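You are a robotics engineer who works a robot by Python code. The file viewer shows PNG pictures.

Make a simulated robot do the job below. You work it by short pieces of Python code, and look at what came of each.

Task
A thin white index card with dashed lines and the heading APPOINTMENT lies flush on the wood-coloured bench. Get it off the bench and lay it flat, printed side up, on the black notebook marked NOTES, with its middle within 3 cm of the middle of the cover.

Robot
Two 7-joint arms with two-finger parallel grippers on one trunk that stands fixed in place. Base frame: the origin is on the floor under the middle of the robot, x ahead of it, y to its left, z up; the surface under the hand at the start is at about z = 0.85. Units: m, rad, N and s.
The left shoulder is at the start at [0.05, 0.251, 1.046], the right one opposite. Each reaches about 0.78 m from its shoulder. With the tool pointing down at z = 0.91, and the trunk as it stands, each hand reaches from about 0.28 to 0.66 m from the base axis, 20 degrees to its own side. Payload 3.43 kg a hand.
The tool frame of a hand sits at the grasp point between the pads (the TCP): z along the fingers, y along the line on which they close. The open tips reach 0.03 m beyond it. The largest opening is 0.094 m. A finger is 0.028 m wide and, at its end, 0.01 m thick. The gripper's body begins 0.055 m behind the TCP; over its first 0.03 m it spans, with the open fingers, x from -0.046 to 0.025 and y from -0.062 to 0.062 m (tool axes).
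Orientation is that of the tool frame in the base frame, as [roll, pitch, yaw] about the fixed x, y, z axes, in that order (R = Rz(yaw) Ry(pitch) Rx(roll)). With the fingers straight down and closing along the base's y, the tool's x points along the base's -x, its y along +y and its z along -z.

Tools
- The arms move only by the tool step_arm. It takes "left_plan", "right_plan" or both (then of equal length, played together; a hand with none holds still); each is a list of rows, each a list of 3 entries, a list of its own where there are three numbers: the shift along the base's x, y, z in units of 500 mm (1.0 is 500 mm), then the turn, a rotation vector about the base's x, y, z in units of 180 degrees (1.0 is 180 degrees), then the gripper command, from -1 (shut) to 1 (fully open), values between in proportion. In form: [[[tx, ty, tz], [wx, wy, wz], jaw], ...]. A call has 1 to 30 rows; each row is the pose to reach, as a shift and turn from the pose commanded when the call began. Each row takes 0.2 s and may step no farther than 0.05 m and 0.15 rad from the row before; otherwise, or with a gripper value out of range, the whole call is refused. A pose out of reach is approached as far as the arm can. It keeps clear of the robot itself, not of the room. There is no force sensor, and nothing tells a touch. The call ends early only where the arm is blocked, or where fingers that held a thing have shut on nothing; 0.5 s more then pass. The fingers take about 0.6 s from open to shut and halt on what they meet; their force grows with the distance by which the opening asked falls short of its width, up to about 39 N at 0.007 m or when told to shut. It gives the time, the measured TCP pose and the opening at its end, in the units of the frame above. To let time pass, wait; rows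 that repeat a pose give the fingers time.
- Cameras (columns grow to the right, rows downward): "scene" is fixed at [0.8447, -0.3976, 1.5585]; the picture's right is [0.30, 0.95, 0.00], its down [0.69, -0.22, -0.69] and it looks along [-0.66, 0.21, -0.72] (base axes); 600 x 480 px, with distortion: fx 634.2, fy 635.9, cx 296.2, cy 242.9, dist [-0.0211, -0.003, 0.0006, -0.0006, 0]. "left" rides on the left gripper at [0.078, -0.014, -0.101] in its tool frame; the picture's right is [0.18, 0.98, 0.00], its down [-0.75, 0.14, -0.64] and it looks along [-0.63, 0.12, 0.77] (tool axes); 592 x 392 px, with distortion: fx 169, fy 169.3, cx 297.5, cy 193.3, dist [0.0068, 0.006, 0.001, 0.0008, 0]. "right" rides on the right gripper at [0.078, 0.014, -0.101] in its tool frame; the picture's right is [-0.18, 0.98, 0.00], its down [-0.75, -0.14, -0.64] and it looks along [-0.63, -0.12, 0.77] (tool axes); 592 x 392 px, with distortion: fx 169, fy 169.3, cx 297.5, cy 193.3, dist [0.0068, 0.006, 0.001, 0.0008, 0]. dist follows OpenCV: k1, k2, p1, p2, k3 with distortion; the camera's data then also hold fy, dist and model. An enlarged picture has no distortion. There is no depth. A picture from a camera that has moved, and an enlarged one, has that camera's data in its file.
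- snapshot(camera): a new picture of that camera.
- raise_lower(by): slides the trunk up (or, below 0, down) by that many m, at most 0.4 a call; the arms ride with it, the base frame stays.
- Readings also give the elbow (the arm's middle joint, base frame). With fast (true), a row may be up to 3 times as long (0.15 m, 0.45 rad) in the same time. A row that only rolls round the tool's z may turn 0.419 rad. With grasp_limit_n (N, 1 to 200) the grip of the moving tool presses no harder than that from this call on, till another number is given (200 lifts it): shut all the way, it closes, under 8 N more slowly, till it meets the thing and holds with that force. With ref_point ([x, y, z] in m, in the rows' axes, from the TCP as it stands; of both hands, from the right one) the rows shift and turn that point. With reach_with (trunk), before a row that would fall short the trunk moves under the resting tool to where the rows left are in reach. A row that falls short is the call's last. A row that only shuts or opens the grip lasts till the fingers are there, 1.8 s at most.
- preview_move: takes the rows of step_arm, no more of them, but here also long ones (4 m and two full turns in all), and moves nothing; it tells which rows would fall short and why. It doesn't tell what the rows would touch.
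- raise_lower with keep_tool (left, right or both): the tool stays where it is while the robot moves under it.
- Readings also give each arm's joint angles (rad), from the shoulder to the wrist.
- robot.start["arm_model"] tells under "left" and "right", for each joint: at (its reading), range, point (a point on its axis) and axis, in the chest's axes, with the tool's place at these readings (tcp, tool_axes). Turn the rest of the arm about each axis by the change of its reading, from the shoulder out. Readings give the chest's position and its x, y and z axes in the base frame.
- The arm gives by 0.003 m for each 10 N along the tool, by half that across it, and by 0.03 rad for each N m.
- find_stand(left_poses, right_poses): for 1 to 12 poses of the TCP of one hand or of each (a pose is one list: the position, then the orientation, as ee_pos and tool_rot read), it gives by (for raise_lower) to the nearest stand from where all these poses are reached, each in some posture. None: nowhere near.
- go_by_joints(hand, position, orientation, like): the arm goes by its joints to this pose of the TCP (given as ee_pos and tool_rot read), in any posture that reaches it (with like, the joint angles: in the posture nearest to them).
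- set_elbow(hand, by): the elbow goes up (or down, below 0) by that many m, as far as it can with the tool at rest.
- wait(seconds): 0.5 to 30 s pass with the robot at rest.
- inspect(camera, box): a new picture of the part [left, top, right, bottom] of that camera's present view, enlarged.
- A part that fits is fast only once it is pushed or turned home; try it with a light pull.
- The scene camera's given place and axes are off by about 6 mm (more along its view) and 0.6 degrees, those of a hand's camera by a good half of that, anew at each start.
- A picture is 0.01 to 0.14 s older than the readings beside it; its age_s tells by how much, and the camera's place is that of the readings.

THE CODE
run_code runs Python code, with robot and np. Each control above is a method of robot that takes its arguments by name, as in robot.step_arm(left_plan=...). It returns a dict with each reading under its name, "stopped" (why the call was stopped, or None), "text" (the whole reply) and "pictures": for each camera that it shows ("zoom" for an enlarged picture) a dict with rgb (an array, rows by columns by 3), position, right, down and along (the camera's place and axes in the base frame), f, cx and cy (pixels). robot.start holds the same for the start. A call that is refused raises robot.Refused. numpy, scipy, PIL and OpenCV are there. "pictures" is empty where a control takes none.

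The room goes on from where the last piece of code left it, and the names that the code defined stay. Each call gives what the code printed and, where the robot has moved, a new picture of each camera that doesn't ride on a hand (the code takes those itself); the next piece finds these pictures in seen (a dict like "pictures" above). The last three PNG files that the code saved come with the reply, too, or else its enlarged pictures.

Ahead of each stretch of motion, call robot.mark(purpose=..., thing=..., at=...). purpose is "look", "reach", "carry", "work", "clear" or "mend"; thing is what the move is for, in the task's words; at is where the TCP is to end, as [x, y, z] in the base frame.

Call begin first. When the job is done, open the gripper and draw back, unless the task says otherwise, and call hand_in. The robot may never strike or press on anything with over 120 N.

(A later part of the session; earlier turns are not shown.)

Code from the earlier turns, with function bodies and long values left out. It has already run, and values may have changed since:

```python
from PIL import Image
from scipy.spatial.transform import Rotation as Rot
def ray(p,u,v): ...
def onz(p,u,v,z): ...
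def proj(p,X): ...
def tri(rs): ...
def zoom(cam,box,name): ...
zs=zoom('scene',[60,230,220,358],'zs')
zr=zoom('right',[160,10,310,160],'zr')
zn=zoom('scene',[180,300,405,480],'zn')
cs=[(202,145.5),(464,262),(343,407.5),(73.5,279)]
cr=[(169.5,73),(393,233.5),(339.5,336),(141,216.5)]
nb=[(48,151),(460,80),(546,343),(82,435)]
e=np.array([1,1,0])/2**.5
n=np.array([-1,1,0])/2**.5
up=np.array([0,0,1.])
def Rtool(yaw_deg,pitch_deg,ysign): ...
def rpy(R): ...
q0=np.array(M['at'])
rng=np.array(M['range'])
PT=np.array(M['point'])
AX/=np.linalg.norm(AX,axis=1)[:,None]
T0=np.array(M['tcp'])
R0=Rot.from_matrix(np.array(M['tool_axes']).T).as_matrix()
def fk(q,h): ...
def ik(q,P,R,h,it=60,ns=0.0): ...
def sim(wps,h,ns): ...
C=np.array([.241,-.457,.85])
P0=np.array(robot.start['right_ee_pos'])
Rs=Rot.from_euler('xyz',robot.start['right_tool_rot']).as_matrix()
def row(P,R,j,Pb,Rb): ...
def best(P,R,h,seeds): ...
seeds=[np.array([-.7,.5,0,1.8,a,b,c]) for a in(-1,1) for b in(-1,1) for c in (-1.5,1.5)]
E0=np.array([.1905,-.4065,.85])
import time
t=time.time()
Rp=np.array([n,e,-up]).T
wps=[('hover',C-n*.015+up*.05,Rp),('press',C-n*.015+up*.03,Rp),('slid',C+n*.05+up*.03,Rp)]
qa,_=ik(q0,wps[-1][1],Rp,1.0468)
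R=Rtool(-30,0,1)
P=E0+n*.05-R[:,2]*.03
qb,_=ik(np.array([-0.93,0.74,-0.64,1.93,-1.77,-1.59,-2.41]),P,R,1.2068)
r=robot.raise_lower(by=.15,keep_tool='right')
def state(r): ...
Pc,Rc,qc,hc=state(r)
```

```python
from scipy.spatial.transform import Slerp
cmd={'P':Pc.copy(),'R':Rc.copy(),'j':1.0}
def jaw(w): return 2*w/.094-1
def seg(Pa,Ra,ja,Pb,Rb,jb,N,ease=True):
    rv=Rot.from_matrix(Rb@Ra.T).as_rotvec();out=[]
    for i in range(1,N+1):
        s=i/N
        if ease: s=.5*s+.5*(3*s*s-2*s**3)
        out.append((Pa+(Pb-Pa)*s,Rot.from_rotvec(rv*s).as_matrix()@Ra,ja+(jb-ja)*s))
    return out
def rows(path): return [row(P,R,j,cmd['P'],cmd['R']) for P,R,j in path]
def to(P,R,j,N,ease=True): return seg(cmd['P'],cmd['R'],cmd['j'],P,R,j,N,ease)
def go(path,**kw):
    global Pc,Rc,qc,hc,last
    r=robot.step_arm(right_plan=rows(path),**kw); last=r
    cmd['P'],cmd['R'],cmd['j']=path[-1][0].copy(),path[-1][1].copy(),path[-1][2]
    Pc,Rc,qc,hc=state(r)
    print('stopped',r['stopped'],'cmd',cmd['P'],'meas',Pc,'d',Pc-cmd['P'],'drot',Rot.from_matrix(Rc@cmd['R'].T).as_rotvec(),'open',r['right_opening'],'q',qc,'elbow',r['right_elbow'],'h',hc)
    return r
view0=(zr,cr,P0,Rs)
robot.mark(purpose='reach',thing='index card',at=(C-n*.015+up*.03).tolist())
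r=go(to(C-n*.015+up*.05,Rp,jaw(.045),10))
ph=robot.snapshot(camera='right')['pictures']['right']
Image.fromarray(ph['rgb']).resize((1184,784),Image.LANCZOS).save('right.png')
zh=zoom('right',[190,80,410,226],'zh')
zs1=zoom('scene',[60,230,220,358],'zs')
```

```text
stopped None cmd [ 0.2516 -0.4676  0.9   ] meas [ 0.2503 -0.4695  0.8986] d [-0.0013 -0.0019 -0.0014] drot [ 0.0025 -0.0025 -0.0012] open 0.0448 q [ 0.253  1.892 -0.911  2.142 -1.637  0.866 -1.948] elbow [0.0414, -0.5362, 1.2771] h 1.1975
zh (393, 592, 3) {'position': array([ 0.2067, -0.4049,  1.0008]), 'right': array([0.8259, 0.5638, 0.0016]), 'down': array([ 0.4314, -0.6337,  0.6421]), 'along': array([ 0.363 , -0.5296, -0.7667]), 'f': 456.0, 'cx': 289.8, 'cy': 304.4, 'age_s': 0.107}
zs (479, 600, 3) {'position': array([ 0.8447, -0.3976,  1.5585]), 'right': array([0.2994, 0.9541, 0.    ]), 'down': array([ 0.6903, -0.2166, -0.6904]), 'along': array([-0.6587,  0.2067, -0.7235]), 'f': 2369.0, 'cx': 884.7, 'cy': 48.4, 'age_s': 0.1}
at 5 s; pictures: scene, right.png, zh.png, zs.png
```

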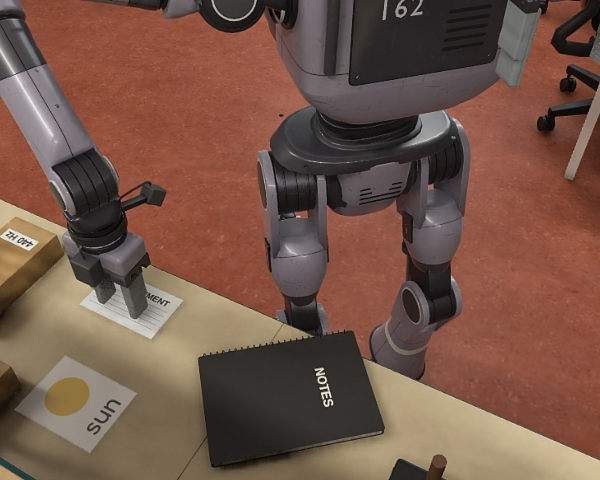

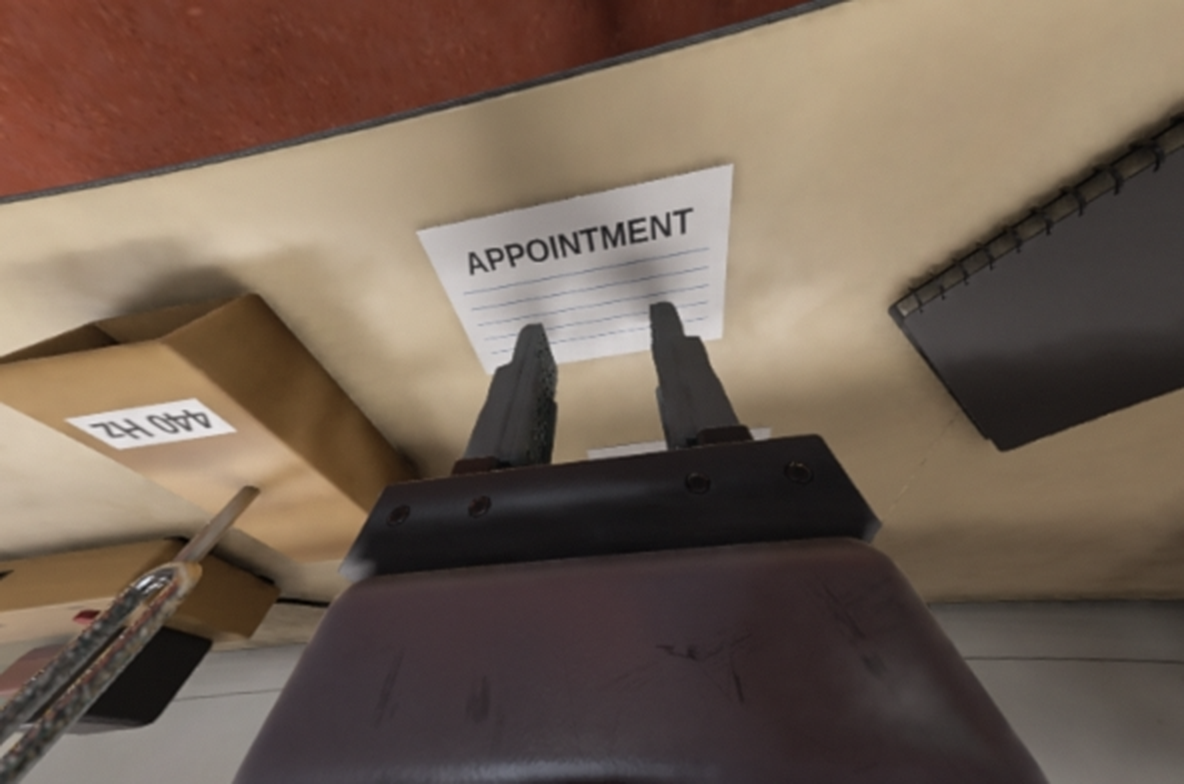

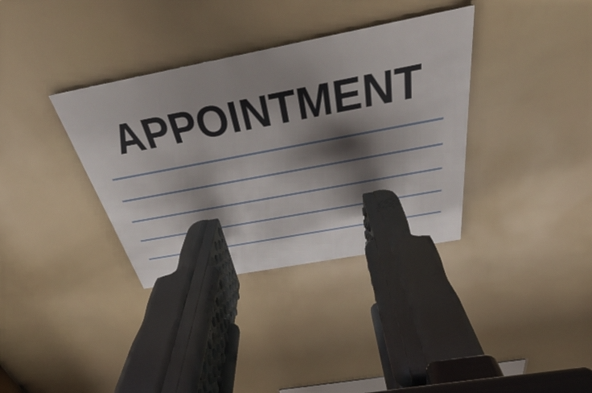

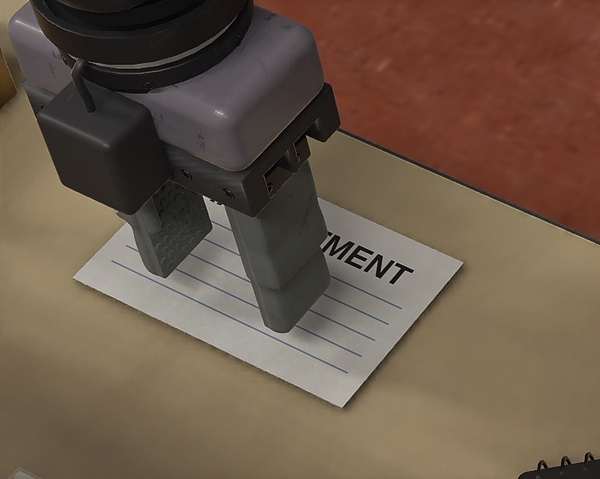

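```python
from scipy.optimize import least_squares
ch=[(49.5,95.5),(474.5,5.5),(461,239.5),(144,289)]
Ph,Rh=Pc.copy(),Rc.copy()
print([onz(zh,*a,.85) for a in ch])
def corr(p,x,Rt=np.eye(3)):
    q=dict(p);D=Rot.from_rotvec(Rt@x[3:6]).as_matrix()
    q['position']=np.array(p['position'])+Rt@x[:3]
    for k in('right','down','along'): q[k]=D@np.array(p[k])
    return q
def cardpts(x):
    a=x[3];ee=np.array([np.cos(a),np.sin(a),0]);nn=np.cross(up,ee)
    return np.array([x[:3]+ee*x[4]/2*i+nn*x[5]/2*j for i,j in((-1,1),(1,1),(1,-1),(-1,-1))])
w=.0448/2
def res(x):
    cp=cardpts(x[12:18]);o=[x[:3]/.0035,x[3:6]/.006,x[6:9]/.007,x[9:12]/.01]
    o.append((proj(corr(zr,x[:6],Rs),cp)-cr).ravel()/1.2)
    o.append((proj(corr(zh,x[:6],Rh),cp)-ch).ravel()/1.2)
    o.append((proj(corr(zs,x[6:12]),cp)-cs).ravel()/1.)
    tp=np.array([[.014,w,.03],[.014,-w,.03]])@Rh.T+Ph
    o.append((proj(corr(zh,x[:6],Rh),tp)-[(363,193.5),(219,218.5)]).ravel()/2)
    tp=np.array([[-.014,-w,.03],[.014,-w,.03],[-.014,w,.03]])@Rh.T+Ph
    o.append((proj(corr(zs,x[6:12]),tp)-[(165,279),(213,230),(265,326)]).ravel()/2)
    return np.concatenate(o)
x0=np.r_[np.zeros(12),C,np.pi/4,.127,.076]
s=least_squares(res,x0,x_scale=.001);X=s.x;print(X);print(np.sqrt(np.diag(np.linalg.inv(s.jac.T@s.jac))));print(np.round(s.fun,1))
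pc=corr(ph,X[:6],Rh)
for a in [(0,102.5),(150,74),(300,35),(420,1.5)]:
    pass
im=ph['rgb'].astype(float)
for u in (60,120,180,240,300,360):
    col=im[:130,u,1]; g=np.diff(col); v=np.argmax(g[:int(112-u*.23)])+.5
    p=onz(pc,u,v,X[14]);print(u,v,p,(p-X[12:15])@n)
```

```text
[array([ 0.1684, -0.4811,  0.85  ]), array([ 0.2594, -0.3904,  0.85  ]), array([ 0.3143, -0.445 ,  0.85  ]), array([ 0.2228, -0.5365,  0.85  ])]
[ 0.0046 -0.0022  0.0023 -0.0016  0.0021  0.0007 -0.0035 -0.0025  0.0004
 -0.0032  0.0016  0.0036  0.2356 -0.4599  0.8506  0.783   0.1263  0.0758]
[0.0007 0.0007 0.0009 0.0026 0.0033 0.0041 0.0039 0.0047 0.0049 0.0054
 0.0047 0.0045 0.0004 0.0004 0.0007 0.0044 0.0006 0.0004]
[ 1.3 -0.6  0.6 -0.3  0.3  0.1 -0.5 -0.4  0.1 -0.3  0.2  0.4  0.4  0.3
 -0.4  0.3 -0.3 -0.7 -0.  -0.  -0.5  0.2  0.6 -0.3 -0.3  0.   0.3 -0.3
 -0.   0.3 -0.1 -0.2 -0.   0.1 -0.4 -0.1 -1.2  0.5  0.8 -0.1  0.8  0.7
  1.  -0.8 -0.8 -0.2]
60 91.5 [ 0.0718 -0.5224  0.8506] 0.07172220295823034
120 78.5 [ 0.1061 -0.4878  0.8506] 0.07188749545762035
180 64.5 [ 0.1391 -0.4548  0.8506] 0.07185629889584932
240 50.5 [ 0.1703 -0.4243  0.8506] 0.07138387212716495
300 34.5 [ 0.1989 -0.3955  0.8506] 0.07154232268632242
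360 18.5 [ 0.2252 -0.3694  0.8506] 0.07137098743842925
at 5 s; pictures: none, as the robot has not moved
```

```python
C=X[12:15].copy(); E0=C+n*.0716
cmd['P']=Pc.copy()
Rt=Rot.from_rotvec([-.002,.002,0]).as_matrix()@Rp
tgt=C-n*.014+up*.028
robot.mark(purpose='reach',thing='index card',at=tgt.tolist())
mid=tgt+up*.008
path=seg(cmd['P'],cmd['R'],cmd['j'],mid,Rt,cmd['j'],2,False)+seg(mid,Rt,cmd['j'],tgt,Rt,cmd['j'],3,False)
r=go(path)
print(fk(qc,hc)[0])
zh2=zoom('right',[180,90,420,250],'zh')
zs2=zoom('scene',[60,230,220,358],'zs')
print(proj(corr(zh2,X[:6],Rc),cardpts(X[12:18])))
```

```text
stopped None cmd [ 0.2455 -0.4698  0.8786] meas [ 0.2462 -0.4687  0.8826] d [0.0007 0.0011 0.004 ] drot [ 0.001  -0.0038  0.0028] open 0.0448 q [ 0.229  1.859 -0.937  2.131 -1.698  0.834 -1.918] elbow [0.0483, -0.5438, 1.2663] h 1.1977
[ 0.2464 -0.4687  0.8828]
zh (393, 592, 3) {'position': array([ 0.2008, -0.4037,  0.9828]), 'right': array([0.8242, 0.5662, 0.0015]), 'down': array([ 0.4325, -0.6314,  0.6436]), 'along': array([ 0.3654, -0.5298, -0.7654]), 'f': 416.1, 'cx': 290.3, 'cy': 253.4, 'age_s': 0.093}
zs (479, 600, 3) {'position': array([ 0.8447, -0.3976,  1.5585]), 'right': array([0.2994, 0.9541, 0.    ]), 'down': array([ 0.6903, -0.2166, -0.6904]), 'along': array([-0.6587,  0.2067, -0.7235]), 'f': 2369.0, 'cx': 884.7, 'cy': 48.4, 'age_s': 0.12}
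[[ 64.5424  92.9994]
 [491.4676   7.6113]
 [467.1281 227.9573]
 [158.5143 272.0258]]
at 6 s; pictures: scene, zh.png, zs.png
```

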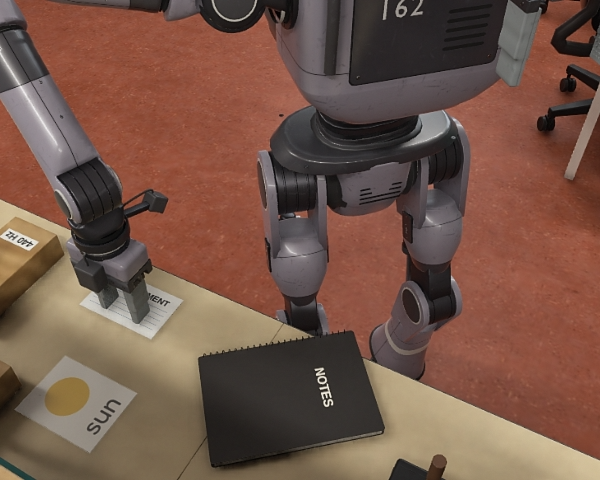

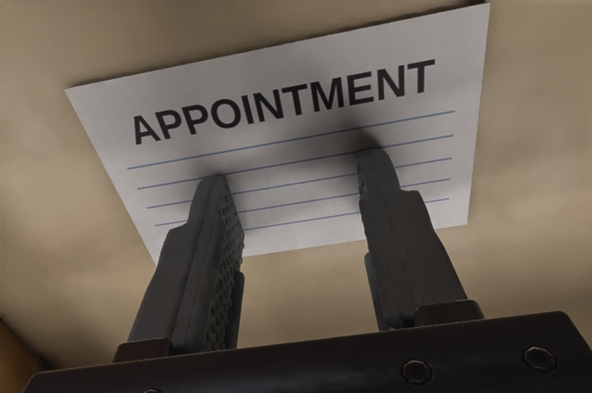

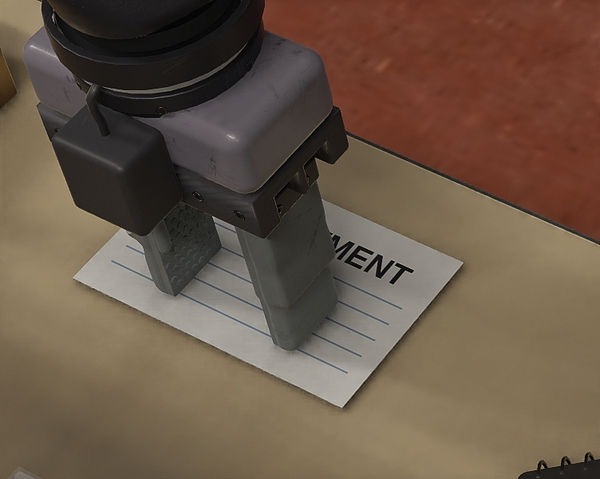

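```python
zc=Pc[2]; Pp=Pc.copy()
tgt=cmd['P']+n*.063+up*.0005
robot.mark(purpose='work',thing='index card',at=tgt.tolist())
r=go(to(tgt,cmd['R'],cmd['j'],9))
print((Pc-Pp)@n)
zh3=zoom('right',[180,80,420,240],'zh')
zs3=zoom('scene',[80,200,240,328],'zs')
zl3=robot.snapshot(camera='left')['pictures']['left'];Image.fromarray(zl3['rgb']).save('left.png')
```

```text
stopped None cmd [ 0.201  -0.4253  0.8791] meas [ 0.2015 -0.425   0.8829] d [0.0005 0.0003 0.0038] drot [ 0.001  -0.0038  0.0028] open 0.0448 q [ 0.209  1.929 -1.031  2.354 -1.922  0.763 -1.651] elbow [0.0401, -0.5343, 1.2841] h 1.1976
0.0625082394568908
zh (393, 592, 3) {'position': array([ 0.157 , -0.3594,  0.9838]), 'right': array([0.8246, 0.5658, 0.0002]), 'down': array([ 0.4333, -0.6317,  0.6428]), 'along': array([ 0.3638, -0.5299, -0.7661]), 'f': 416.1, 'cx': 290.4, 'cy': 277.7, 'age_s': 0.099}
zs (479, 600, 3) {'position': array([ 0.8447, -0.3976,  1.5585]), 'right': array([0.2994, 0.9541, 0.    ]), 'down': array([ 0.6903, -0.2166, -0.6904]), 'along': array([-0.6587,  0.2067, -0.7235]), 'f': 2372.6, 'cx': 810.3, 'cy': 160.4, 'age_s': 0.092}
at 8 s; pictures: scene, zh.png, zs.png, left.png
```

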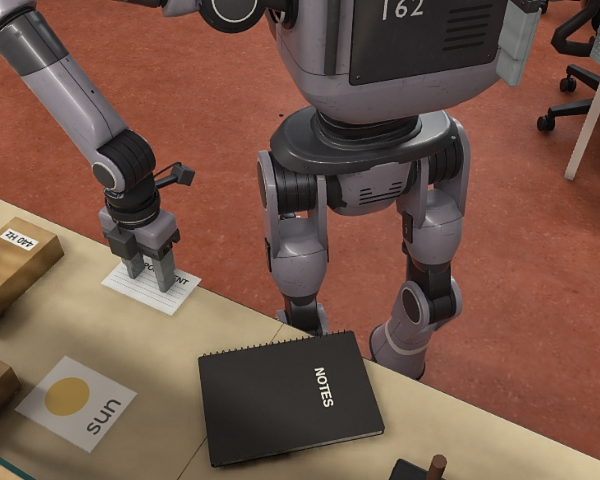

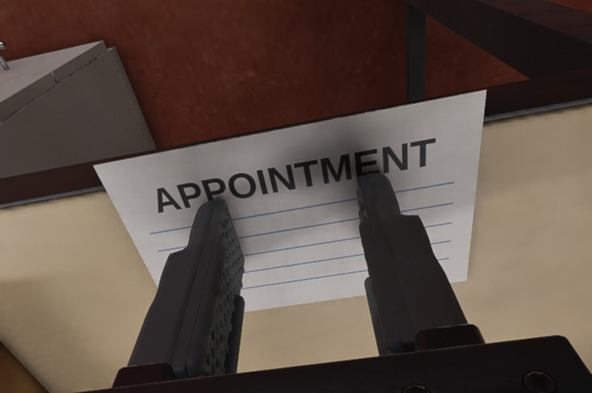

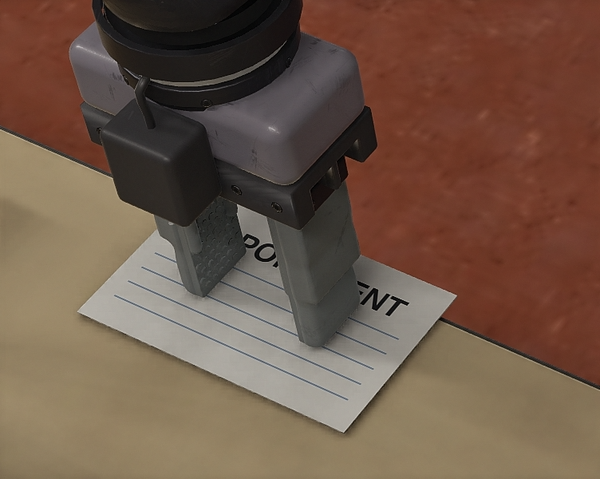

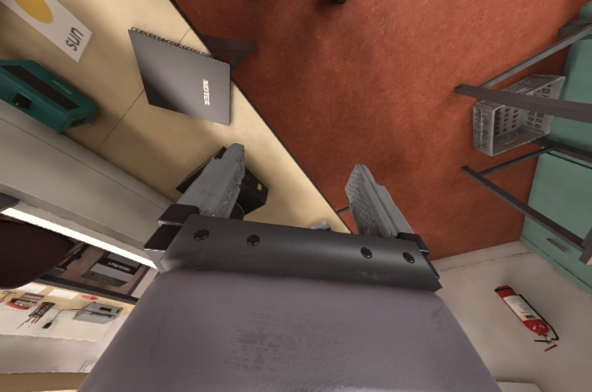

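```python
def en(p): d=p-E0; return np.array([d@e,d@n,p[2]])
zt=X[14]
pz=corr(zh3,X[:6],Rc);ps=corr(zs3,X[6:12])
print([en(onz(pz,*a,zt)) for a in [(93,165.5),(486.5,89.5),(467,281)]])
print([en(onz(ps,*a,zt)) for a in [(457,295),(344,433),(77.5,312)]])
print('edge wood',[en(onz(pz,*a,zt)) for a in [(0,209),(105,191),(484,123),(591,103.5)]])
print('edge band',[en(onz(pz,*a,zt)) for a in [(0,204.5),(485,117),(591,98)]])
print('edge scene',[en(onz(ps,*a,zt)) for a in [(439,319),(599,391),(0,130)]])
print('tcp',en(Pc))
z4=zoom('right',[350,95,450,161],'z4')
```

```text
[array([-0.0625,  0.0124,  0.8506]), array([0.0641, 0.0131, 0.8506]), array([ 0.0647, -0.0631,  0.8506])]
[array([0.0642, 0.0112, 0.8506]), array([ 0.0645, -0.0647,  0.8506]), array([-0.062 , -0.0646,  0.8506])]
edge wood [array([-0.1034,  0.0031,  0.8506]), array([-0.063 ,  0.0028,  0.8506]), array([0.0645, 0.003 , 0.8506]), array([0.0958, 0.0031, 0.8506])]
edge band [array([-0.1023,  0.0048,  0.8506]), array([0.0646, 0.0048, 0.8506]), array([0.0954, 0.0048, 0.8506])]
edge scene [array([ 0.0649, -0.0022,  0.8506]), array([ 0.1384, -0.0037,  0.8506]), array([-0.1559, -0.0016,  0.8506])]
tcp [ 0.0006 -0.0228  0.8829]
z4 (393, 592, 3) {'position': array([ 0.157 , -0.3594,  0.9838]), 'right': array([0.8246, 0.5658, 0.0002]), 'down': array([ 0.4333, -0.6317,  0.6428]), 'along': array([ 0.3638, -0.5299, -0.7661]), 'f': 1008.2, 'cx': -309.5, 'cy': 583.7, 'age_s': 0.099}
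at 8 s; pictures: z4.png
```

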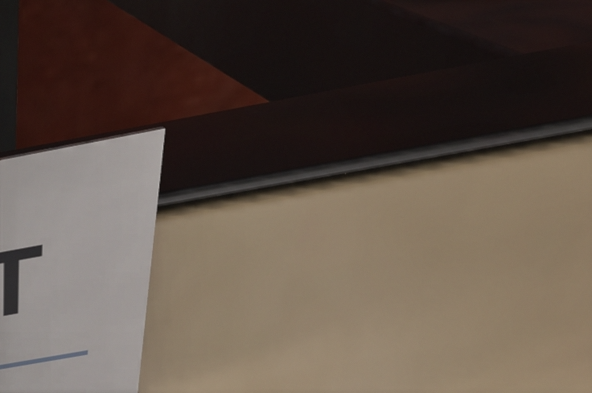

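```python
z5=zoom('scene',[160,250,260,330],'z5')
z6=zoom('right',[160,125,260,191],'z6')
def crop(p,b,k,name,g=1):
    a=(255*(p['rgb'][b[1]:b[3],b[0]:b[2]]/255.)**g).astype(np.uint8)
    Image.fromarray(a).resize(((b[2]-b[0])*k,(b[3]-b[1])*k),Image.BICUBIC).save(name+'.png')
crop(z5,(180,150,330,260),6,'c5',.7)
crop(z4,(100,110,250,230),6,'c4',.6)
pf=robot.snapshot(camera='right')['pictures']['right']
crop(pf,(0,0,592,300),2,'cf',.7)
```

```text
z5 (479, 600, 3) {'position': array([ 0.8447, -0.3976,  1.5585]), 'right': array([0.2994, 0.9541, 0.    ]), 'down': array([ 0.6903, -0.2166, -0.6904]), 'along': array([-0.6587,  0.2067, -0.7235]), 'f': 3800.9, 'cx': 817.0, 'cy': -42.5, 'age_s': 0.092}
z6 (393, 592, 3) {'position': array([ 0.157 , -0.3594,  0.9838]), 'right': array([0.8246, 0.5658, 0.0002]), 'down': array([ 0.4333, -0.6317,  0.6428]), 'along': array([ 0.3638, -0.5299, -0.7661]), 'f': 1007.0, 'cx': 815.0, 'cy': 406.2, 'age_s': 0.099}
at 8 s; pictures: c5.png, c4.png, cf.png
```

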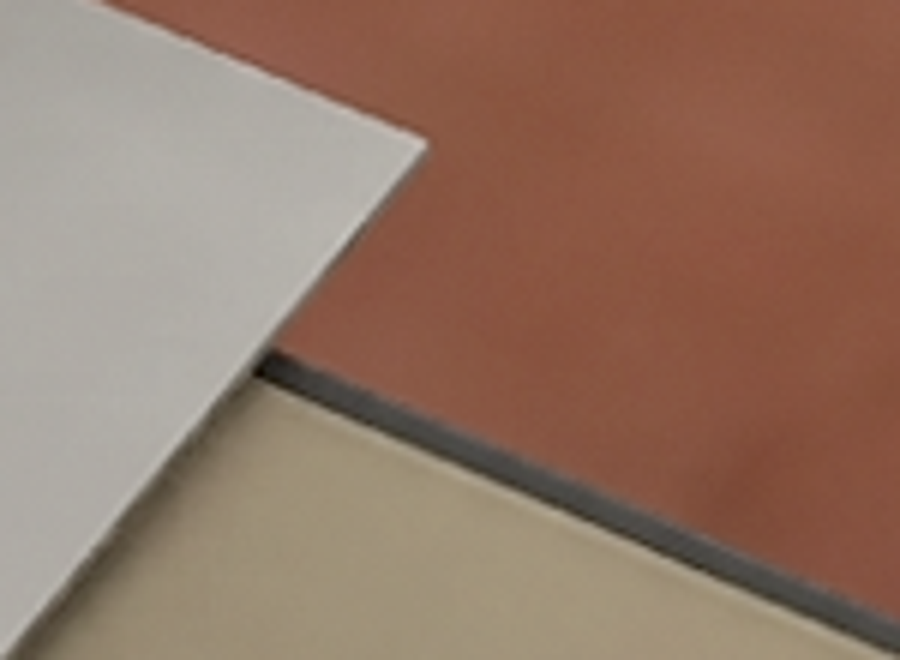

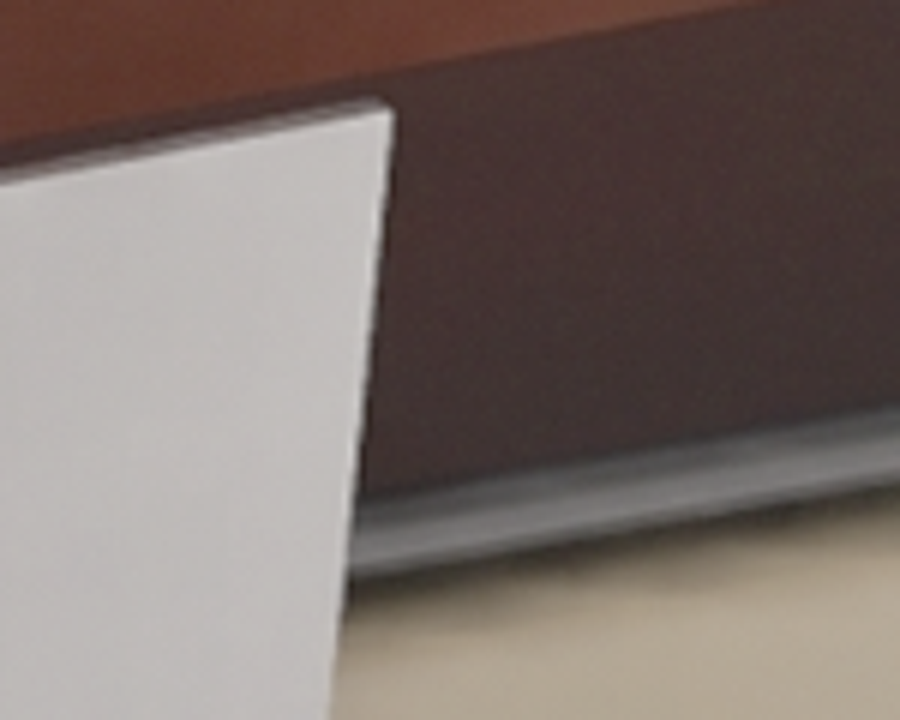

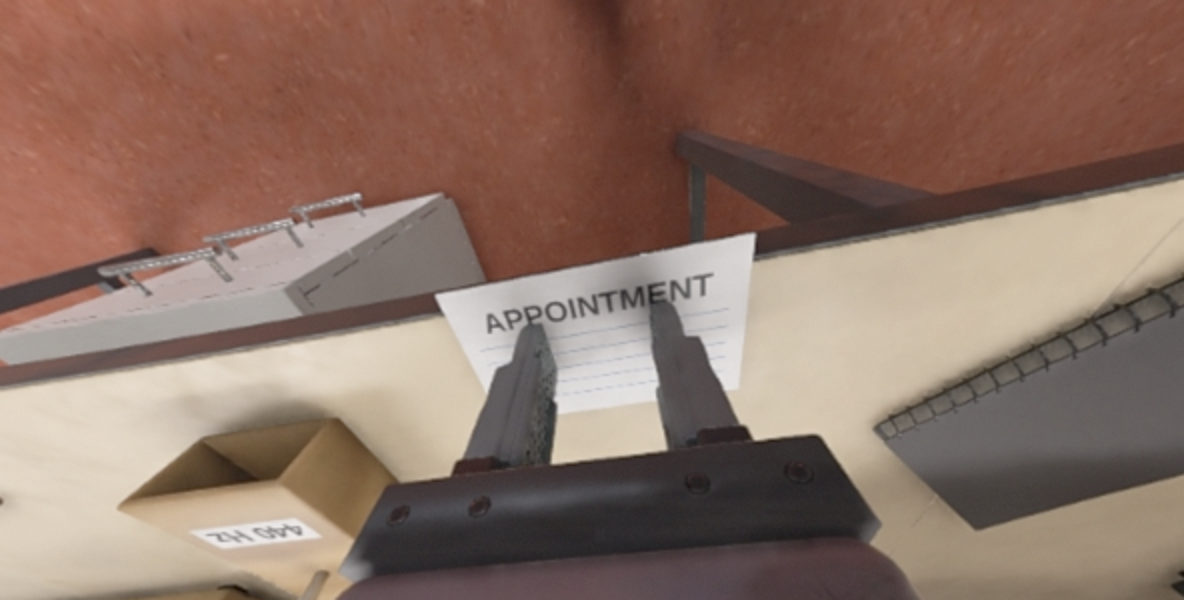

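```python
tgt=cmd['P']+n*.020
robot.mark(purpose='work',thing='index card',at=tgt.tolist())
r=go(to(tgt,cmd['R'],cmd['j'],4))
zh4=zoom('right',[180,80,420,240],'zh')
zs4=zoom('scene',[80,200,240,328],'zs')
print(en(Pc))
```

```text
stopped None cmd [ 0.1868 -0.4111  0.8791] meas [ 0.1874 -0.4107  0.8819] d [0.0006 0.0004 0.0028] drot [ 0.001  -0.0038  0.0028] open 0.0448 q [ 0.208  1.939 -1.07   2.421 -2.016  0.754 -1.557] elbow [0.043, -0.5384, 1.285] h 1.1975
zh (393, 592, 3) {'position': array([ 0.143 , -0.3458,  0.982 ]), 'right': array([0.823 , 0.5681, 0.0003]), 'down': array([ 0.4347, -0.63  ,  0.6434]), 'along': array([ 0.3657, -0.5294, -0.7655]), 'f': 416.1, 'cx': 290.4, 'cy': 277.7, 'age_s': 0.118}
zs (479, 600, 3) {'position': array([ 0.8447, -0.3976,  1.5585]), 'right': array([0.2994, 0.9541, 0.    ]), 'down': array([ 0.6903, -0.2166, -0.6904]), 'along': array([-0.6587,  0.2067, -0.7235]), 'f': 2372.6, 'cx': 810.3, 'cy': 160.4, 'age_s': 0.111}
[ 0.0007 -0.0027  0.8819]
at 9 s; pictures: scene, zh.png, zs.png
```

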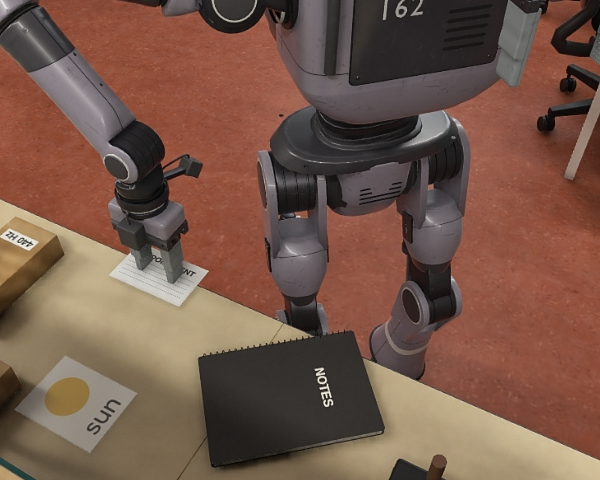

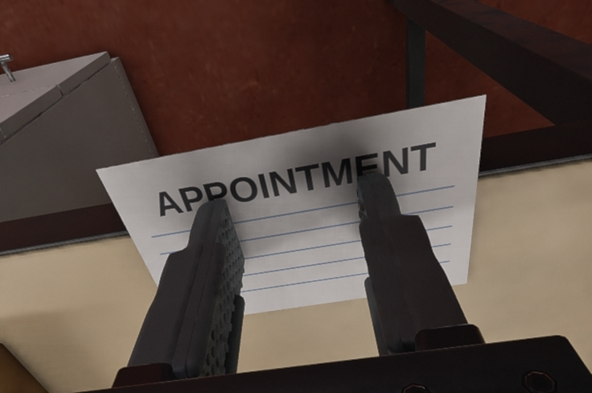

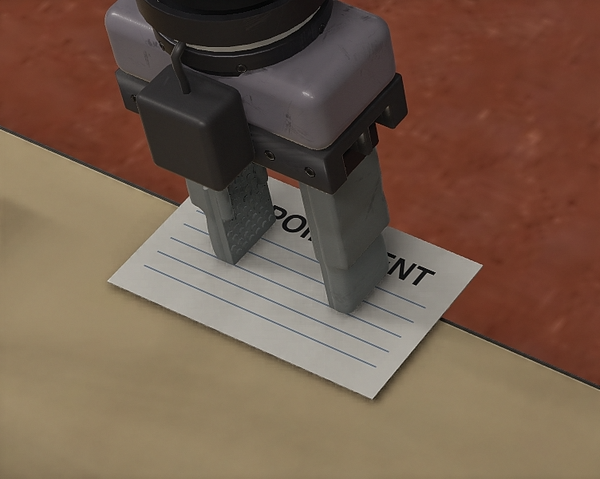

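```python
pz=corr(zh4,X[:6],Rc);ps=corr(zs4,X[6:12])
print([en(onz(pz,*a,zt)) for a in [(96,169),(486,94.5),(467,283.5)]])
print([en(onz(ps,*a,zt)) for a in [(483,265),(372,399.5),(107,281.5)]])
print('edge wood',[en(onz(pz,*a,zt)) for a in [(0,256),(479,178),(591,158)]])
# candidate: joint-space guided path
def jpath(qa,qb,Ps,h):
    out=[];N=len(Ps)
    for i,P in enumerate(Ps):
        s=(i+1)/N;q=qa+(qb-qa)*s
        for _ in range(30):
            p,R,pts,axs=fk(q,h);J=np.cross(axs,p-pts).T
            W=np.diag(np.clip(np.minimum(q-rng[:,0],rng[:,1]-q),.001,.6)**2)
            q=q+.5*W@J.T@np.linalg.solve(J@W@J.T+1e-7*np.eye(3),P-p)
        out.append(q)
    return out
Pl=Pc+up*.06
qa,_=ik(qc,Pl,Rc,hc);print(qa)
for yaw,pit,z in((-30,0,.87),(-30,0,.95),(-20,20,.93)):
    R=Rtool(yaw,pit,1);P=E0+n*.05-R[:,2]*.03;P[2]=z
    qb,er=ik(np.array([-0.85,0.85,-0.78,1.93,-1.77,-1.59,-2.41]),P,R,hc);print(yaw,pit,z,qb,er)
    for s in np.linspace(0,1,9):
        p,rr,pts,_=fk(qa+(qb-qa)*s,hc);tip=p+rr[:,2]*.03
        print('  %.2f'%s,'tip',en(tip),'z',rr[:,2],'y',rr[:,1])
```

```text
[array([-0.0613,  0.0309,  0.8506]), array([0.0633, 0.0318, 0.8506]), array([ 0.0642, -0.0433,  0.8506])]
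[array([0.0647, 0.0291, 0.8506]), array([ 0.0646, -0.0469,  0.8506]), array([-0.062 , -0.0469,  0.8506])]
edge wood [array([-0.115 ,  0.0042,  0.8506]), array([0.0641, 0.0044, 0.8506]), array([0.0993, 0.0051, 0.8506])]
[ 0.2705  2.1595 -0.9819  2.5092 -1.7249  0.7401 -1.7263]
-30 0 0.87 [-0.9411  0.8545 -0.7392  2.0424 -1.7375 -1.7119 -2.4611] 2.0488537048473763e-16
  0.00 tip [ 0.0007 -0.0027  0.9119] z [ 0.0018 -0.001  -1.    ] y [0.7051 0.7091 0.0006]
  0.12 tip [0.0739 0.0218 0.8793] z [ 0.1401  0.2887 -0.9471] y [0.6258 0.7154 0.3106]
  0.25 tip [0.1366 0.0465 0.8659] z [ 0.2919  0.5264 -0.7986] y [0.5524 0.5888 0.59  ]
  0.38 tip [0.182  0.0602 0.8668] z [ 0.4717  0.6549 -0.5904] y [0.4741 0.3762 0.7961]
  0.50 tip [0.2035 0.0585 0.8731] z [ 0.6712  0.6397 -0.3746] y [0.3743 0.1437 0.9161]
  0.62 tip [0.1958 0.0448 0.8767] z [ 0.8564  0.4764 -0.1991] y [ 0.2484 -0.0421  0.9677]
  0.75 tip [0.1565 0.0299 0.8742] z [ 0.9771  0.1933 -0.0889] y [ 0.1159 -0.1331  0.9843]
  0.88 tip [0.0882 0.0276 0.8689] z [ 0.9872 -0.1553 -0.0352] y [ 0.0177 -0.113   0.9934]
  1.00 tip [-0.    0.05  0.87] z [ 0.866 -0.5    0.   ] y [-0. -0.  1.]
-30 0 0.95 [-1.1117  1.024  -0.7118  2.3456 -1.7802 -1.8128 -2.6001] 2.3323451796586784e-16
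  0.00 tip [ 0.0007 -0.0027  0.9119] z [ 0.0018 -0.001  -1.    ] y [0.7051 0.7091 0.0006]
  0.12 tip [0.0729 0.0374 0.8826] z [ 0.1187  0.3036 -0.9454] y [0.5993 0.7372 0.312 ]
  0.25 tip [0.1345 0.0774 0.8775] z [ 0.2488  0.5628 -0.7882] y [0.5118 0.6146 0.6003]
  0.38 tip [0.1799 0.1024 0.891 ] z [ 0.4169  0.712  -0.565 ] y [0.4315 0.392  0.8125]
  0.50 tip [0.2029 0.105  0.9123] z [ 0.6209  0.7092 -0.3341] y [0.3359 0.1444 0.9308]
  0.62 tip [0.1975 0.0876 0.9305] z [ 0.8244  0.5452 -0.1522] y [ 0.2147 -0.0524  0.9753]
  0.75 tip [0.16   0.0619 0.9399] z [ 0.9677  0.2472 -0.0489] y [ 0.087  -0.1454  0.9855]
  0.88 tip [0.0914 0.0444 0.9431] z [ 0.9918 -0.1269 -0.0138] y [-0.0014 -0.1193  0.9929]
  1.00 tip [0.   0.05 0.95] z [ 0.866 -0.5   -0.   ] y [ 0. -0.  1.]
-20 20 0.93 [-1.1519  1.3777 -0.8159  2.475  -1.5024 -1.7573 -2.4779] 3.868695963552493e-16
  0.00 tip [ 0.0007 -0.0027  0.9119] z [ 0.0018 -0.001  -1.    ] y [0.7051 0.7091 0.0006]
  0.12 tip [0.0591 0.0417 0.8856] z [ 0.085   0.2814 -0.9558] y [0.6425 0.7177 0.2685]
  0.25 tip [0.1086 0.0819 0.8788] z [ 0.1923  0.5166 -0.8343] y [0.6077 0.6049 0.5146]
  0.38 tip [0.1456 0.1067 0.8858] z [ 0.3432  0.6579 -0.6703] y [0.5839 0.4095 0.7009]
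  0.50 tip [0.1655 0.1113 0.8979] z [ 0.5322  0.6753 -0.5106] y [0.5473 0.1857 0.8161]
  0.62 tip [0.1629 0.0981 0.9073] z [ 0.7275  0.5605 -0.3957] y [ 0.4842 -0.0108  0.8749]
  0.75 tip [0.134  0.0758 0.911 ] z [ 0.8797  0.3293 -0.343 ] y [ 0.4038 -0.1367  0.9046]
  0.88 tip [0.078  0.0562 0.9122] z [ 0.9407  0.0182 -0.3388] y [ 0.3368 -0.1704  0.926 ]
  1.00 tip [0.     0.05   0.9197] z [ 0.883  -0.3214 -0.342 ] y [ 0.3214 -0.117   0.9397]
at 9 s; pictures: none, as the robot has not moved
```

```python
def rod(a,t):
    K=np.array([[0,-a[2],a[1]],[a[2],0,-a[0]],[-a[1],a[0],0]])
    return np.eye(3)+np.sin(t)[:,None,None]*K+(1-np.cos(t))[:,None,None]*(K@K)
def fkv(Q,h):
    R=np.tile(np.eye(3),(len(Q),1,1));t=np.tile([0,0,h],(len(Q),1))
    for i in range(7):
        Ri=rod(AX[i],Q[:,i]-q0[i]);t=t+np.einsum('nij,nj->ni',R,PT[i]-Ri@PT[i]);R=R@Ri
    return R@T0+t,R@R0
G=np.array([[x,y,z] for x in(-.014,.014) for y in(-.036,0,.036) for z in(.03,0,-.03)]+[[x,y,z] for x in(-.046,-.01,.03) for y in(-.062,-.03,0,.03,.062) for z in(-.055,-.085,-.12)]+[[.1,y,z] for y in(-.01,.04) for z in(-.08,-.12)]+[[x,y,-.19] for x,y in((.06,0),(-.06,0),(0,.06),(0,-.06))])
def boxd(p,lo,hi):
    d=np.maximum(np.array(lo)-p,p-np.array(hi));return np.linalg.norm(np.maximum(d,0),axis=-1)+np.minimum(d.max(-1),0)
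def clear(P,R):
    W=np.einsum('nij,kj->nki',R,G)+P[:,None];d=W-E0;p=np.stack([d@e,d@n,W[...,2]],-1)
    return np.minimum.reduce([boxd(p,(-2,-1,0),(2,.002,.851)),boxd(p,(-.063,-.05,.7),(.065,.031,.852)),boxd(p,(.14,-.25,.85),(.42,.035,.87)),boxd(p,(-.24,-.25,.85),(-.13,-.01,.91))]).min(1)
def planswing(yaw,N=22,wc=6):
    qa,_=ik(qc,Pc+up*.025,Rc,hc)
    R=Rtool(yaw,0,1);P=E0+n*.055-R[:,2]*.03;P[2]=.853
    qb,er=ik(np.array([-0.9,0.75,-0.68,1.93,-1.77,-1.59,-2.41]),P,R,hc)
    s=np.linspace(0,1,N+1);B=np.array([np.sin(k*np.pi*s) for k in(1,2,3)]).T
    def Qf(c): return qa+np.outer(s,qb-qa)+B@c.reshape(3,7)
    def f(c):
        Q=Qf(c);Pq,Rq=fkv(Q,hc);Wr=Pq-.19*Rq[:,:,2]
        need=.018+.015*np.sin(np.pi*s)
        return np.concatenate([np.diff(Q,axis=0).ravel(),wc*np.diff(Pq,axis=0).ravel(),.7*np.diff(Rq,axis=0).ravel(),60*np.maximum(need-clear(Pq,Rq),0),10*np.maximum(.05-np.minimum(Q-rng[:,0],rng[:,1]-Q),0).ravel(),10*np.maximum(-1.0-Q[:,0],0)])
    so=least_squares(f,np.zeros(21),max_nfev=60);Q=Qf(so.x);Pq,Rq=fkv(Q,hc)
    return Q,Pq,Rq
plans={}
for yaw in (-35,-30):
    Q,Pq,Rq=planswing(yaw)
    path=[(cmd['P']+up*.008,cmd['R'],cmd['j'])]+[(Pq[i],Rq[i],cmd['j']) for i in range(len(Q))]
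    plans[yaw]=(Q,path)
    cl=clear(Pq,Rq)
    for i in range(0,len(Q),2): print(np.round(Q[i],2),en(Pq[i]+.03*Rq[i][:,2]),'%.3f'%cl[i])
    print('maxrot',max(np.linalg.norm(Rot.from_matrix(Rq[i+1]@Rq[i].T).as_rotvec()) for i in range(len(Q)-1)))
    print(yaw,robot.preview_move(right_plan=rows(path))['text'])
```

```text
[ 0.23  2.03 -1.04  2.46 -1.91  0.75 -1.61] [ 0.0007 -0.0027  0.8769] 0.025
[ 0.03  2.02 -0.89  2.47 -1.62  0.59 -1.63] [0.0348 0.0511 0.8747] 0.021
[-0.17  1.98 -0.79  2.46 -1.42  0.39 -1.68] [0.073  0.0872 0.8695] 0.046
[-0.35  1.89 -0.74  2.43 -1.37  0.12 -1.78] [0.1073 0.1039 0.8545] 0.040
[-0.52  1.74 -0.75  2.38 -1.44 -0.19 -1.92] [0.1302 0.1095 0.8374] 0.032
[-0.66  1.56 -0.79  2.32 -1.57 -0.5  -2.08] [0.1381 0.1131 0.8296] 0.039
[-0.78  1.37 -0.81  2.26 -1.68 -0.78 -2.22] [0.1325 0.1137 0.8315] 0.052
[-0.86  1.2  -0.81  2.21 -1.73 -1.   -2.32] [0.1163 0.106  0.8345] 0.052
[-0.92  1.06 -0.78  2.15 -1.74 -1.17 -2.38] [0.0924 0.0902 0.8343] 0.047
[-0.94  0.93 -0.74  2.1  -1.72 -1.33 -2.42] [0.0634 0.0719 0.8349] 0.030
[-0.95  0.81 -0.7   2.04 -1.73 -1.49 -2.45] [0.0321 0.0583 0.8412] 0.022
[-0.94  0.71 -0.67  1.98 -1.76 -1.66 -2.47] [0.    0.055 0.853] 0.022
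maxrot 0.15045754304181932
-35 right hand would fall short: row 18, 19, 20, 21, 22, 23, 24 (row 18: the arm would meet the robot's body; short by 0.012 m and 0.122 rad; another posture of the arm reaches the last pose; with reach_with the robot looks for a place from which the rows are in reach)
[ 0.23  2.03 -1.04  2.46 -1.91  0.75 -1.61] [ 0.0007 -0.0027  0.8769] 0.025
[ 0.14  2.07 -0.99  2.46 -1.66  0.63 -1.7 ] [0.0113 0.0299 0.8807] 0.025
[ 0.04  2.09 -0.97  2.47 -1.47  0.47 -1.79] [0.0288 0.0542 0.8799] 0.026
[-0.09  2.08 -0.99  2.46 -1.37  0.22 -1.88] [0.0472 0.0701 0.8694] 0.029
[-0.25  2.02 -1.03  2.45 -1.36 -0.09 -1.96] [0.0605 0.0805 0.8529] 0.034
[-0.42  1.91 -1.07  2.42 -1.41 -0.42 -2.04] [0.0668 0.0884 0.8386] 0.033
[-0.58  1.76 -1.08  2.37 -1.48 -0.74 -2.13] [0.0666 0.0934 0.8307] 0.038
[-0.72  1.58 -1.06  2.3  -1.55 -1.01 -2.21] [0.061  0.0929 0.8278] 0.035
[-0.83  1.39 -0.99  2.21 -1.6  -1.22 -2.28] [0.052  0.0856 0.8279] 0.030
[-0.9   1.18 -0.89  2.13 -1.66 -1.38 -2.34] [0.0402 0.0731 0.8319] 0.026
[-0.94  0.97 -0.79  2.05 -1.72 -1.52 -2.39] [0.0239 0.0604 0.8409] 0.023
[-0.96  0.77 -0.68  1.97 -1.78 -1.64 -2.42] [-0.     0.055  0.853] 0.020
maxrot 0.14541104440620045
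-30 every row is in reach
at 9 s; pictures: scene
```

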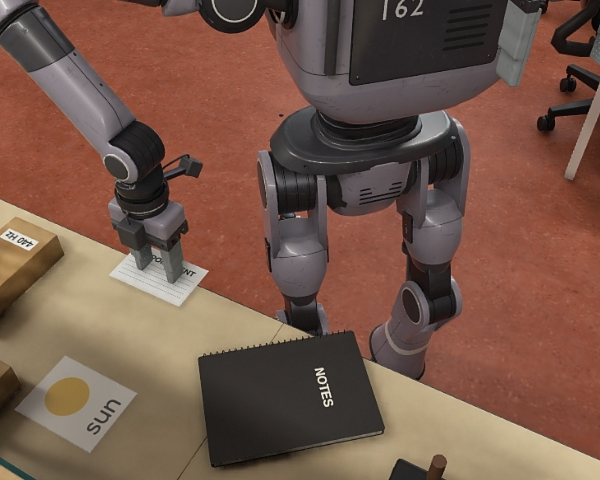

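```python
Q,path=plans[-30]
zn_=corr(zn,X[6:12]);NBc=np.array([onz(zn_,*a,.86) for a in nb]);print(NBc,NBc.mean(0));NB=NBc.mean(0)
Rg=Rtool(-30,0,1);Pg=E0+n*.010-Rg[:,2]*.03;Pg[2]=.853
for turn in (0,20,40):
  for tilt in (30,40):
    Rz=Rot.from_rotvec(up*np.radians(turn)).as_matrix()
    Rpl=Rz@Rot.from_rotvec(e*np.radians(tilt)).as_matrix()@Rg
    Ppl=NB+Rz@n*.0+up*.035-Rpl[:,2]*.03
    Rm=Rot.from_rotvec(.5*Rot.from_matrix(Rpl@Rg.T).as_rotvec()).as_matrix()@Rg
    ext=[(Pg,Rg,0),(Pg+up*.04,Rg,0),((Pg+Ppl)/2+up*.07,Rm,0),(Ppl+up*.03,Rpl,0),(Ppl,Rpl,0),(Ppl-Rpl[:,2]*.08,Rpl,0)]
    print(turn,tilt,Rpl[:,2],robot.preview_move(right_plan=rows(path+ext))['text'])
    q=Q[-1]
    for P,R,_ in ext:
        q,er=ik(q,P,R,hc,40,.01);print('    ',np.round(q,2),'%.4f'%er,fk(q,hc)[2][3])
```

```text
[[ 0.3602 -0.3879  0.86  ]
 [ 0.3806 -0.1801  0.86  ]
 [ 0.527  -0.1945  0.86  ]
 [ 0.5072 -0.4018  0.86  ]] [ 0.4438 -0.2911  0.86  ]
0 30 [ 0.7745 -0.4085 -0.483 ] right hand would fall short: row 27 (row 27: joint 4 at its end (1 is at the shoulder); short by 0.02 m and 0.035 rad; another posture of the arm reaches the last pose; with reach_with the robot looks for a place from which the rows are in reach)
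     [-0.93  0.86 -0.62  1.99 -1.66 -1.6  -2.4 ] 0.0000 [-0.1019 -0.4697  1.0627]
     [-1.    0.97 -0.61  2.15 -1.64 -1.67 -2.46] 0.0000 [-0.0911 -0.4901  1.0881]
     [-0.44  1.   -0.69  2.51 -1.   -1.59 -3.  ] 0.0084 [-0.01   -0.4945  1.0358]
     [ 0.54  0.88 -1.14  2.27 -0.23 -1.73 -2.98] 0.0000 [ 0.163  -0.4681  1.0267]
     [ 0.56  0.87 -1.24  2.2  -0.27 -1.68 -2.89] 0.0000 [ 0.164  -0.4673  1.0265]
     [ 0.58  0.81 -1.35  2.44 -0.34 -1.98 -2.92] 0.0000 [ 0.173  -0.4538  1.0164]
0 40 [ 0.7062 -0.3402 -0.6209] right hand would fall short: row 27, 28 (row 27: joint 4 at its end (1 is at the shoulder); short by 0.048 m and 0.122 rad; another posture of the arm reaches the last pose; with reach_with the robot looks for a place from which the rows are in reach)
     [-0.93  0.86 -0.62  1.99 -1.66 -1.6  -2.4 ] 0.0000 [-0.1019 -0.4697  1.0627]
     [-1.    0.97 -0.61  2.15 -1.64 -1.67 -2.46] 0.0000 [-0.0911 -0.4901  1.0881]
     [-0.43  1.05 -0.67  2.51 -0.86 -1.61 -2.99] 0.0290 [-0.0015 -0.5029  1.0461]
     [ 0.6   0.92 -1.06  2.3   0.05 -1.69 -2.97] 0.0000 [ 0.1672 -0.4777  1.0428]
     [ 0.62  0.93 -1.19  2.24  0.   -1.63 -2.88] 0.0000 [ 0.1684 -0.4786  1.045 ]
     [ 0.71  0.9  -1.27  2.49  0.03 -1.93 -2.84] 0.0000 [ 0.1849 -0.4722  1.0494]
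20 30 [ 0.8675 -0.119  -0.483 ] right hand would fall short: row 27, 28, 30 (row 27: joint 4 at its end (1 is at the shoulder); short by 0.027 m and 0.052 rad; the last pose is in reach with the trunk moved by -0.35 m; with reach_with the robot looks for a place from which the rows are in reach)
     [-0.93  0.86 -0.62  1.99 -1.66 -1.6  -2.4 ] 0.0000 [-0.1019 -0.4697  1.0627]
     [-1.    0.97 -0.61  2.15 -1.64 -1.67 -2.46] 0.0000 [-0.0911 -0.4901  1.0881]
     [-0.67  1.15 -0.51  2.51 -1.01 -1.4  -2.9 ] 0.0157 [-0.0172 -0.5192  1.0851]
     [ 0.52  1.17 -1.17  2.35 -0.2  -1.26 -3.  ] 0.0000 [ 0.1239 -0.5175  1.0854]
     [ 0.52  1.14 -1.26  2.27 -0.28 -1.22 -2.93] 0.0000 [ 0.1267 -0.5132  1.0774]
     [ 0.46  1.25 -1.32  2.51 -0.37 -1.41 -2.91] 0.0199 [ 0.1049 -0.5273  1.099 ]
20 40 [ 0.78   -0.0781 -0.6209] right hand would fall short: row 27, 28, 30 (row 27: joint 4 at its end (1 is at the shoulder); short by 0.048 m and 0.122 rad; the last pose is in reach with the trunk moved by -0.3 m; with reach_with the robot looks for a place from which the rows are in reach)
     [-0.93  0.86 -0.62  1.99 -1.66 -1.6  -2.4 ] 0.0000 [-0.1019 -0.4697  1.0627]
     [-1.    0.97 -0.61  2.15 -1.64 -1.67 -2.46] 0.0000 [-0.0911 -0.4901  1.0881]
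     [-0.67  1.22 -0.47  2.51 -0.85 -1.42 -2.9 ] 0.0382 [-0.0044 -0.5278  1.1   ]
     [ 0.79  1.22 -1.31  2.36  0.13 -1.22 -3.  ] 0.0018 [ 0.1387 -0.5241  1.1162]
     [ 0.77  1.19 -1.39  2.29  0.03 -1.18 -2.95] 0.0000 [ 0.1421 -0.5203  1.1076]
     [ 0.78  1.33 -1.4   2.51  0.04 -1.34 -2.92] 0.0349 [ 0.1148 -0.5359  1.1365]
40 30 [ 0.8559  0.1849 -0.483 ] right hand would fall short: row 27, 28 (row 27: joint 4 at its end (1 is at the shoulder); short by 0.02 m and 0.052 rad; another posture of the arm reaches the last pose; with reach_with the robot looks for a place from which the rows are in reach)
     [-0.93  0.86 -0.62  1.99 -1.66 -1.6  -2.4 ] 0.0000 [-0.1019 -0.4697  1.0627]
     [-1.    0.97 -0.61  2.15 -1.64 -1.67 -2.46] 0.0000 [-0.0911 -0.4901  1.0881]
     [-0.78  1.44 -0.48  2.51 -1.04 -1.36 -2.68] 0.0105 [ 0.0281 -0.5448  1.1502]
     [ 0.53  1.4  -1.19  2.3  -0.21 -0.7  -3.  ] 0.0053 [ 0.091  -0.5414  1.1425]
     [ 0.52  1.35 -1.25  2.22 -0.34 -0.69 -2.94] 0.0000 [ 0.0969 -0.5373  1.1277]
     [ 0.38  1.63 -1.24  2.47 -0.54 -0.73 -2.73] 0.0000 [ 0.0566 -0.5494  1.1988]
40 40 [ 0.7597  0.1933 -0.6209] right hand would fall short: row 27, 28, 30 (row 27: joint 4 at its end (1 is at the shoulder); short by 0.045 m and 0.14 rad; another posture of the arm reaches the last pose; with reach_with the robot looks for a place from which the rows are in reach)
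     [-0.93  0.86 -0.62  1.99 -1.66 -1.6  -2.4 ] 0.0000 [-0.1019 -0.4697  1.0627]
     [-1.    0.97 -0.61  2.15 -1.64 -1.67 -2.46] 0.0000 [-0.0911 -0.4901  1.0881]
     [-0.8   1.54 -0.44  2.51 -0.89 -1.37 -2.65] 0.0330 [ 0.0504 -0.5484  1.1726]
     [ 1.29  1.41 -1.84  2.3   0.19 -0.68 -3.  ] 0.0340 [ 0.1114 -0.5421  1.174 ]
     [ 1.32  1.36 -1.99  2.23  0.02 -0.66 -3.  ] 0.0014 [ 0.1266 -0.5381  1.1697]
     [ 0.78  1.66 -1.4   2.49  0.1  -0.64 -3.  ] 0.0282 [ 0.0481 -0.5494  1.2043]
at 9 s; pictures: scene
```

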